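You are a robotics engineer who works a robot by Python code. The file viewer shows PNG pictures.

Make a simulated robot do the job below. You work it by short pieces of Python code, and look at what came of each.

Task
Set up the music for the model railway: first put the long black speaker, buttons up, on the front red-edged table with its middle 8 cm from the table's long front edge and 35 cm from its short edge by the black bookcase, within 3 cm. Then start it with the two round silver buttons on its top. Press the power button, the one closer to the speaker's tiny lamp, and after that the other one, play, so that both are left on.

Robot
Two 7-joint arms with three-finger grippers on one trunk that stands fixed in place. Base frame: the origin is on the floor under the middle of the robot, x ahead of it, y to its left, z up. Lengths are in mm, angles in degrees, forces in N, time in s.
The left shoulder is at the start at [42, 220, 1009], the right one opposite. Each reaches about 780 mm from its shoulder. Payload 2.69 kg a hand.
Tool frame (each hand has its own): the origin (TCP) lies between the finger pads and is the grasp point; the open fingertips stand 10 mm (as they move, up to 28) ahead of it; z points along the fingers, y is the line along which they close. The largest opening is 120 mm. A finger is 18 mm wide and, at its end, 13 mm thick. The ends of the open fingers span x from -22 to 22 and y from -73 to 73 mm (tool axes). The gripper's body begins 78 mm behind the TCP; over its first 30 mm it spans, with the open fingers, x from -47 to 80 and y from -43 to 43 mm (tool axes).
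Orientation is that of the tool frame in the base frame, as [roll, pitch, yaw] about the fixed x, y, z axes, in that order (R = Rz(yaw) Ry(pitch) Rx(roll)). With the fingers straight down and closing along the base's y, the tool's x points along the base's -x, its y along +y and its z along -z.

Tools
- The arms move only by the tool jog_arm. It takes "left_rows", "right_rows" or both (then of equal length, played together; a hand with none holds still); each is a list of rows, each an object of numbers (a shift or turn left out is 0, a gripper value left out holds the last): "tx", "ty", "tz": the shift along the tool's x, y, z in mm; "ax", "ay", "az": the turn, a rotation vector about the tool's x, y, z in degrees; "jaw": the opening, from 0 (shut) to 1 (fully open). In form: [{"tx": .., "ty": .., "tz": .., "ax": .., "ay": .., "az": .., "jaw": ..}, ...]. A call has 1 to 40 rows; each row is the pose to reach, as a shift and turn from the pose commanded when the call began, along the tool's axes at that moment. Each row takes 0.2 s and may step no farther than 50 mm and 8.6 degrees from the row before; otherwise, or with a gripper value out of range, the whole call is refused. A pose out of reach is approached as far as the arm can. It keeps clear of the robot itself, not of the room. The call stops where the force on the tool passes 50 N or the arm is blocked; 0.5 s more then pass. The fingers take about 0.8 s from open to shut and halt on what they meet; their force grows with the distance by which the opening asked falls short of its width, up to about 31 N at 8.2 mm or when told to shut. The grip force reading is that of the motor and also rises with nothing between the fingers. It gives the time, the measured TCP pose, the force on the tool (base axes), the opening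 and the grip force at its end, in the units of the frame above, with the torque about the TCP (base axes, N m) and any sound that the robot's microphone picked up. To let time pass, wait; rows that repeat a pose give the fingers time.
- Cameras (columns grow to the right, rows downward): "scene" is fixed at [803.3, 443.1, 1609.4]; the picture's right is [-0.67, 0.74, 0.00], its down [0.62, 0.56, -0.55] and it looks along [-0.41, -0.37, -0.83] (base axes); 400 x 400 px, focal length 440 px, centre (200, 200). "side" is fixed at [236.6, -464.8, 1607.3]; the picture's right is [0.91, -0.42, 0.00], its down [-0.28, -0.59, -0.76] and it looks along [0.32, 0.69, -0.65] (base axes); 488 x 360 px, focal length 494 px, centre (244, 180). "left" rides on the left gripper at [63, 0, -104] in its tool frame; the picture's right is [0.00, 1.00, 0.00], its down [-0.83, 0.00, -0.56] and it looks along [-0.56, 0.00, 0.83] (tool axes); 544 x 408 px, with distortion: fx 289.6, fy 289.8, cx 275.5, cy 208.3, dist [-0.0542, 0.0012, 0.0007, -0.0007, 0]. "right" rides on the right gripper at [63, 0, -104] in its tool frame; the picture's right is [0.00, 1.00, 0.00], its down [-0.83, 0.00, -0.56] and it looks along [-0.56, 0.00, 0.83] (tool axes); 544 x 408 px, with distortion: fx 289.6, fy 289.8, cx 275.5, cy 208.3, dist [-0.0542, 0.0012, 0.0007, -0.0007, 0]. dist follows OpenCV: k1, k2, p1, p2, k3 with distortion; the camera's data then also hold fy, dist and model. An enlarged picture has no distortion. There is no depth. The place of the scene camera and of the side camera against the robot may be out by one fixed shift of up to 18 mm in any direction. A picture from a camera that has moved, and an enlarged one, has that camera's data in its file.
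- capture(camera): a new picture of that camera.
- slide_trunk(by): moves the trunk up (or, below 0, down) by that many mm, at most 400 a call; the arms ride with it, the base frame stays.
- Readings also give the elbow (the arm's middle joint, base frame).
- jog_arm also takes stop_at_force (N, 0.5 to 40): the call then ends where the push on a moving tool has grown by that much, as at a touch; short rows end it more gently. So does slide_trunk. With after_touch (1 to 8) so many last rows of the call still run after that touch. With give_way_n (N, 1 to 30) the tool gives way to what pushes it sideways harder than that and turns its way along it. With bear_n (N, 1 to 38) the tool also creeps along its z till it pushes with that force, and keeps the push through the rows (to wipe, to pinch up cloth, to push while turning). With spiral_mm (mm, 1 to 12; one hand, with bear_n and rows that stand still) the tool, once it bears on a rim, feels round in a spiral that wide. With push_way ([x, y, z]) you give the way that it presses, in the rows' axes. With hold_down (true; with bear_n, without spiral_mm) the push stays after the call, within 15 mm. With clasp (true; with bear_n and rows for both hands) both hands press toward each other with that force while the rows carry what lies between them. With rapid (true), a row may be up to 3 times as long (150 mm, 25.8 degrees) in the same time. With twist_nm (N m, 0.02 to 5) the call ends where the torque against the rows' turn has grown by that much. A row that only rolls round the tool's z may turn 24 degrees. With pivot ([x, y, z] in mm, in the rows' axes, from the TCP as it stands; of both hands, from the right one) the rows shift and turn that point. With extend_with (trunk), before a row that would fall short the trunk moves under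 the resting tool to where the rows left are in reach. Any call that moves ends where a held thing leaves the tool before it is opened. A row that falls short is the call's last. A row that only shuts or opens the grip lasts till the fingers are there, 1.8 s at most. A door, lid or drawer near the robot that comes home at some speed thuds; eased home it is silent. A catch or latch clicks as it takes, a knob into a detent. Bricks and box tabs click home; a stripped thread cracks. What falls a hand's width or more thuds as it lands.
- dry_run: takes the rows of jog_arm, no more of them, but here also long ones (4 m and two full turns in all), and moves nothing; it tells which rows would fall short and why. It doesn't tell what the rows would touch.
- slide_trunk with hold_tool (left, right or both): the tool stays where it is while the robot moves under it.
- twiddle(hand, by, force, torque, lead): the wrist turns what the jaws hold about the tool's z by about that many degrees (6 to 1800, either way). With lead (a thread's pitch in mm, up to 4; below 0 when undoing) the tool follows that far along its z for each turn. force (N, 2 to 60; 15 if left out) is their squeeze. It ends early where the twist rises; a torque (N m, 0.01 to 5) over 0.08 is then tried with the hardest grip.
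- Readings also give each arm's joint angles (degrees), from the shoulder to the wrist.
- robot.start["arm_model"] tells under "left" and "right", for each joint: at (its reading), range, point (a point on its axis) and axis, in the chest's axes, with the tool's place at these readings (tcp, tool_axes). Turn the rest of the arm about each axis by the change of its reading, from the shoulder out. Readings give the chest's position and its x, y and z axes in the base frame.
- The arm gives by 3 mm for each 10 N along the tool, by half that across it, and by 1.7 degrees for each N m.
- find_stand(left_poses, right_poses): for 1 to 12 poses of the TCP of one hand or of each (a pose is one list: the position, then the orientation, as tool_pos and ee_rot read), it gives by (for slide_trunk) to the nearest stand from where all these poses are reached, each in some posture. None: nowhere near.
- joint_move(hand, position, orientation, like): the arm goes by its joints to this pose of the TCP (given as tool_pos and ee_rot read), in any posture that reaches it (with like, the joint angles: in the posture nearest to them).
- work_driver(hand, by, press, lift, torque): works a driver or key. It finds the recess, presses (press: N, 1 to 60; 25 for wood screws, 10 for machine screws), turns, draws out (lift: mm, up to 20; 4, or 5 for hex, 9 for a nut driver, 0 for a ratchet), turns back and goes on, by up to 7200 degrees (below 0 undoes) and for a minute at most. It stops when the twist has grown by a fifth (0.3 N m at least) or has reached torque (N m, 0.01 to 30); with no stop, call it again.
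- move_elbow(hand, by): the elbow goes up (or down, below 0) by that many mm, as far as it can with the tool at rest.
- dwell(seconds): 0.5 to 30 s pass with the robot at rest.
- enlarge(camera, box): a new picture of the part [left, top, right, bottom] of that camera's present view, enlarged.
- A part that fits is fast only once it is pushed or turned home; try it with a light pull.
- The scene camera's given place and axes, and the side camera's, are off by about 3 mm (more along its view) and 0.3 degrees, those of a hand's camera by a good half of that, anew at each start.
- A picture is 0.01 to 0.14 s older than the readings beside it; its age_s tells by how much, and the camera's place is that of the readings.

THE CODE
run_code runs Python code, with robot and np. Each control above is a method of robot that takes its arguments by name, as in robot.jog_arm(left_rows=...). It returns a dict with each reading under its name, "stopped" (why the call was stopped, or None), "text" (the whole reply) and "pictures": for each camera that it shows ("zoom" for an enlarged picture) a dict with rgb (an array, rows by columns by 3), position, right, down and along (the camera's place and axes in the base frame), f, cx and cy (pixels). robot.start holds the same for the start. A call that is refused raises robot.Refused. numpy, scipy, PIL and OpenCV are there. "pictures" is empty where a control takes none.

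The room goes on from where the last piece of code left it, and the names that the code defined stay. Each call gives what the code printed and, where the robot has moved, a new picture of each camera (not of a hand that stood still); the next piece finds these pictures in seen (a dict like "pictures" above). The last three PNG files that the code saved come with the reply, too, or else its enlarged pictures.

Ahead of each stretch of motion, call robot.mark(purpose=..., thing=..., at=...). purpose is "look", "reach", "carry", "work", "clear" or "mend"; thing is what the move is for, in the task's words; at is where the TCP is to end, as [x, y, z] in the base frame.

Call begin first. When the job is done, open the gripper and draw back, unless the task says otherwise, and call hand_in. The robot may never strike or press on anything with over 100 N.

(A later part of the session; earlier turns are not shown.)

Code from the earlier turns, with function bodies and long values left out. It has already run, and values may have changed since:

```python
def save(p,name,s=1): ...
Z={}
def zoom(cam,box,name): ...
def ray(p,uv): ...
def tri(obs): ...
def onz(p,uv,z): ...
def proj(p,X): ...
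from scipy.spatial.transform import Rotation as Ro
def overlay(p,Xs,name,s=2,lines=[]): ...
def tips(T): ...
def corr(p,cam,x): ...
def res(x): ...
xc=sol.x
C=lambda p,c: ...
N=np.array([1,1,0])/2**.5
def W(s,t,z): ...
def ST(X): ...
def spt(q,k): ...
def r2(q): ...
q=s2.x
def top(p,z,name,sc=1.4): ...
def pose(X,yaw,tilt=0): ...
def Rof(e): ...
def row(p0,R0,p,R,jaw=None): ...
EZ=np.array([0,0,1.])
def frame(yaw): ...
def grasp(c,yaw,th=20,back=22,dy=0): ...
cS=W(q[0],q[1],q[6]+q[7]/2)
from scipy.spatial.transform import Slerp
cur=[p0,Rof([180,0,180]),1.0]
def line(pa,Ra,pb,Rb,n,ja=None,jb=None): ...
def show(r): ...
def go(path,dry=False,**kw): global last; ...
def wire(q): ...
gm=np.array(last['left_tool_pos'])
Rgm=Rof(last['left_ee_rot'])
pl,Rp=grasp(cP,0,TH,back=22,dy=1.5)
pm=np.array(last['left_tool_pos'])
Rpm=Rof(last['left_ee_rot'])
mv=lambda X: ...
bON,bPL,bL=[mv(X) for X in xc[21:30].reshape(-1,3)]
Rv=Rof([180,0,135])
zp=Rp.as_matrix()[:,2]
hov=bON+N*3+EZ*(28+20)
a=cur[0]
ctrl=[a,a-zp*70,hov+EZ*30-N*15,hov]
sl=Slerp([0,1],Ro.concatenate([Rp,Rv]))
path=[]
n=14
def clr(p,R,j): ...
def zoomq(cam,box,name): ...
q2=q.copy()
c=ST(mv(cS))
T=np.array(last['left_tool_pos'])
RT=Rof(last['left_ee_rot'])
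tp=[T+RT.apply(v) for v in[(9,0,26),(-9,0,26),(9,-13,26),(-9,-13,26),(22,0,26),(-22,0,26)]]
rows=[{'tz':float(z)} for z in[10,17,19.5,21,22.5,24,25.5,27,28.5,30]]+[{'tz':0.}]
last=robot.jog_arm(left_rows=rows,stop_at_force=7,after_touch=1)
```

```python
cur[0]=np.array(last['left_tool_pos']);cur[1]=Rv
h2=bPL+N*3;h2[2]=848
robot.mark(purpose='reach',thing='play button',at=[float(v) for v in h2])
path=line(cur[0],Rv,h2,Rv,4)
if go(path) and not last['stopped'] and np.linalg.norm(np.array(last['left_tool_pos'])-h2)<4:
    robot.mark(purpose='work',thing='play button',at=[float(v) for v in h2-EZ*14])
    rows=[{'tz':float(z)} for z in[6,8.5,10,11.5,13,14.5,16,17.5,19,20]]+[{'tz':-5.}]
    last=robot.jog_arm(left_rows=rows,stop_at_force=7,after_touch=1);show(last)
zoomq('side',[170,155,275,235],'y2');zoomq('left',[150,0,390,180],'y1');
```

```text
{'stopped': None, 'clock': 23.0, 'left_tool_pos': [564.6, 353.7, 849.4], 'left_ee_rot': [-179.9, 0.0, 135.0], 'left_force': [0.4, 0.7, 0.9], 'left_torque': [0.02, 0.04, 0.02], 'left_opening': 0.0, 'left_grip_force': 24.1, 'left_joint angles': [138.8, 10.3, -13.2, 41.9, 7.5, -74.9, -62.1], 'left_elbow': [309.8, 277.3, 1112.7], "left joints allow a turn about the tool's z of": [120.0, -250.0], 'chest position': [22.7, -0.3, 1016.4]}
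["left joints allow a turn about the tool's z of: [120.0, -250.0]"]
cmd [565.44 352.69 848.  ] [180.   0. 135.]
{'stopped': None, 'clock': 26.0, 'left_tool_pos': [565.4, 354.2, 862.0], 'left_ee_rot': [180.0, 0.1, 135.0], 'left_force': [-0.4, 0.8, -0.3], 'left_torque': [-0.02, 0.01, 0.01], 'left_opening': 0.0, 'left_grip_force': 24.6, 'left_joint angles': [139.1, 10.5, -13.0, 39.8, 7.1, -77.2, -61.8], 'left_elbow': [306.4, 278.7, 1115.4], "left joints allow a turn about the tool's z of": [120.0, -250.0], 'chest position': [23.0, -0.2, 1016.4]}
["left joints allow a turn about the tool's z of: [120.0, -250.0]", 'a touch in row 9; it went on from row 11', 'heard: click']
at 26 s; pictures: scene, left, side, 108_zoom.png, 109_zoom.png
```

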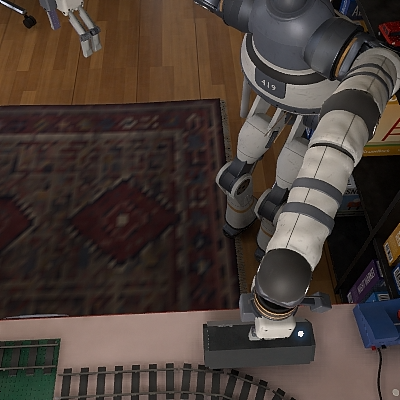

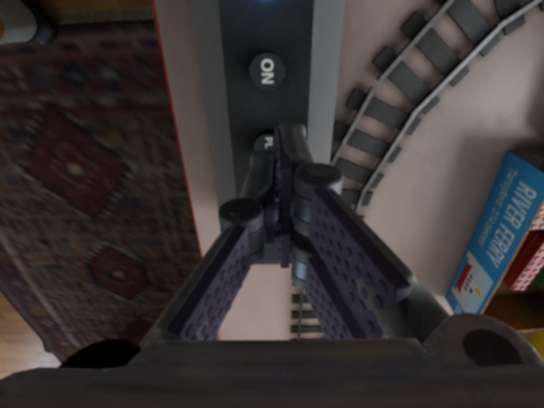

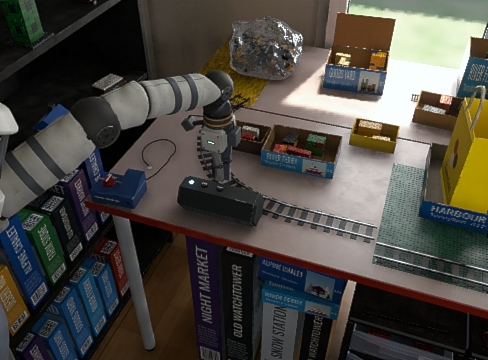

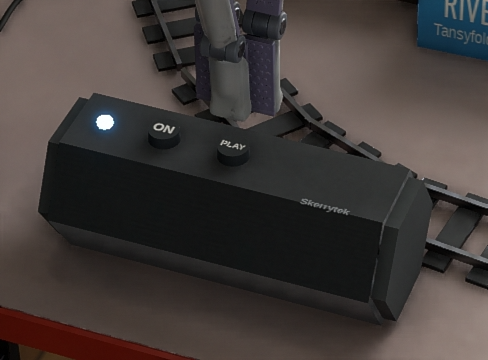

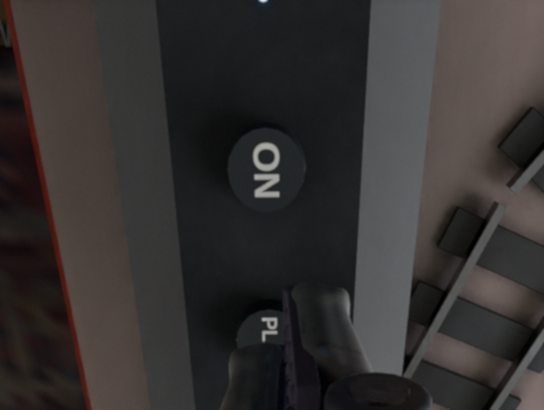

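```python
cur[0]=np.array(last['left_tool_pos']);cur[1]=Rv
e=cur[0]+[-70,-45,105]
robot.mark(purpose='clear',thing='long black speaker',at=[float(v) for v in e])
go(line(cur[0],Rv,e,Rv,7,0.0,1.0))
zoomq('side',[170,155,275,235],'y2');zoomq('scene',[195,285,325,385],'y3')
overlay(C(Z['y2'],'side'),[W(350,80,811.5)],'a.png',2,wire(q2)+[[W(200,0,727),W(500,0,727)]])
overlay(C(Z['y3'],'scene'),[W(350,80,811.5)],'c.png',2,wire(q2)+[[W(200,0,727),W(500,0,727)]])
```

```text
{'stopped': None, 'clock': 27.9, 'left_tool_pos': [495.7, 310.3, 965.3], 'left_ee_rot': [180.0, -0.3, 135.2], 'left_force': [0.4, 0.8, -0.7], 'left_torque': [-0.02, 0.01, 0.01], 'left_opening': 120.1, 'left_grip_force': 0.0, 'left_joint angles': [165.3, 3.3, -14.0, 68.0, 5.6, -75.8, -59.5], 'left_elbow': [237.8, 243.6, 1224.8], "left joints allow a turn about the tool's z of": [140.0, -260.0], 'chest position': [22.8, -0.3, 1016.4]}
["left joints allow a turn about the tool's z of: [140.0, -260.0]"]
cmd [495.4 309.2 967. ] [180.   0. 135.]
at 28 s; pictures: scene, left, side, a.png, c.png
```

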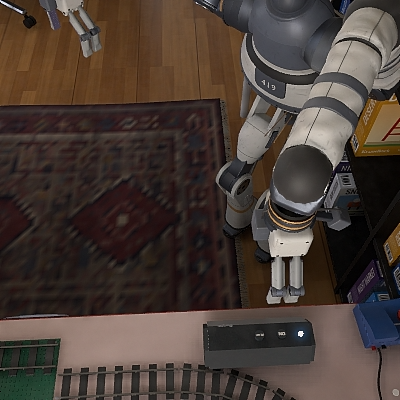

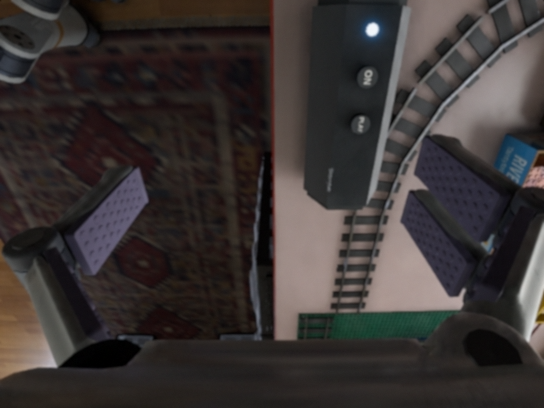

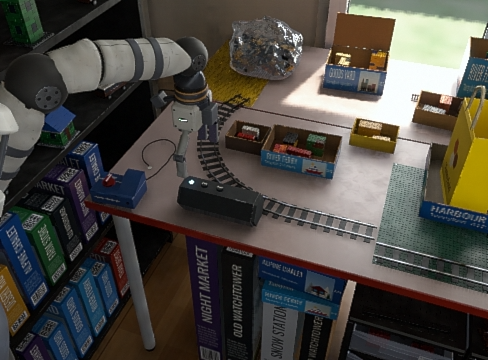

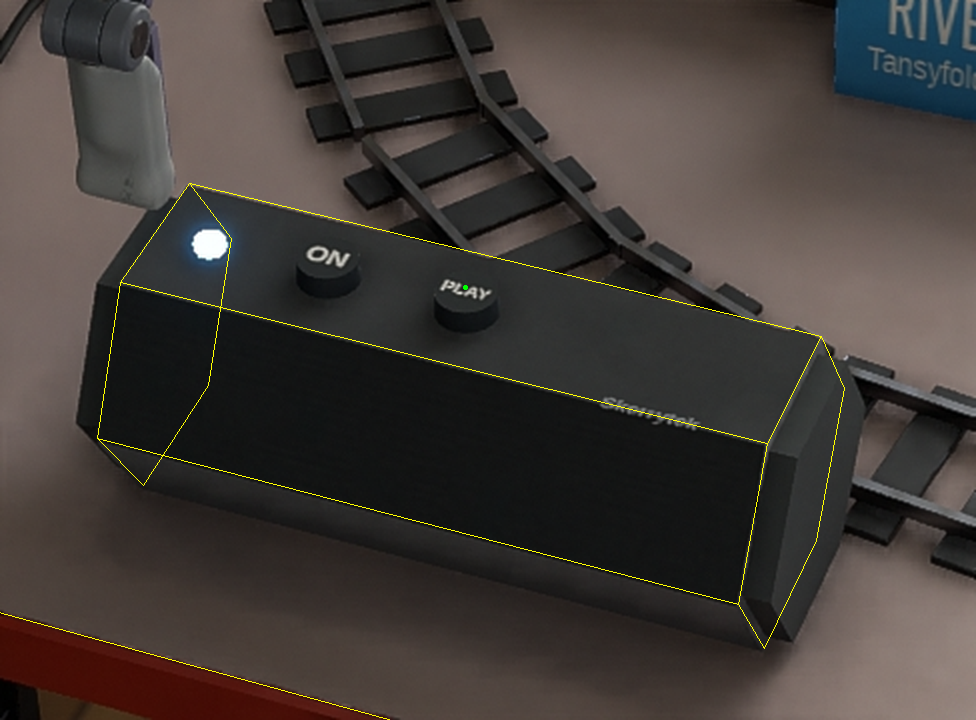

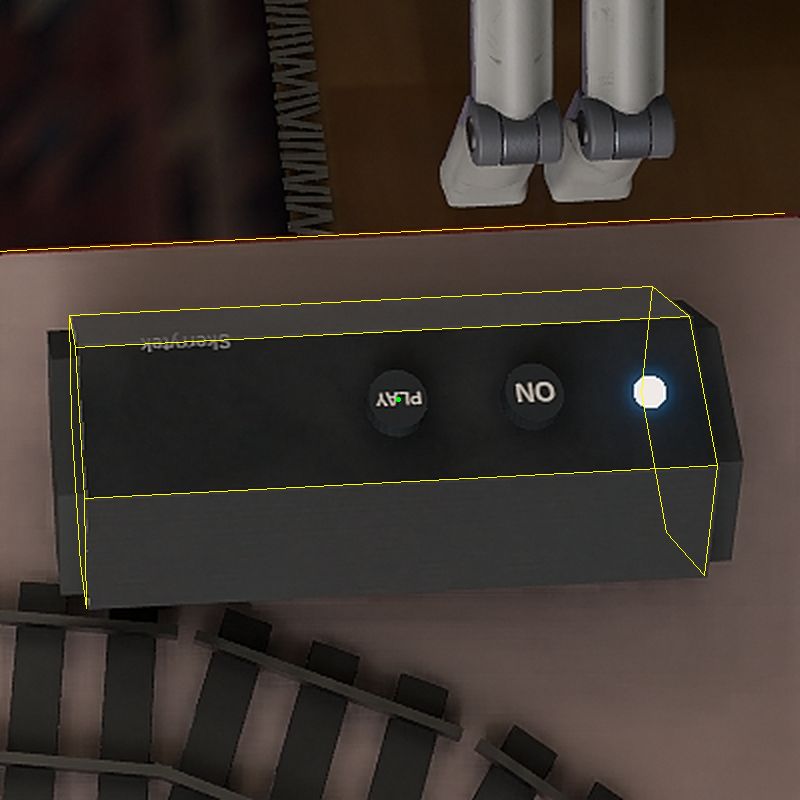

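Request:
hand_in()

```text
Handed in.
```

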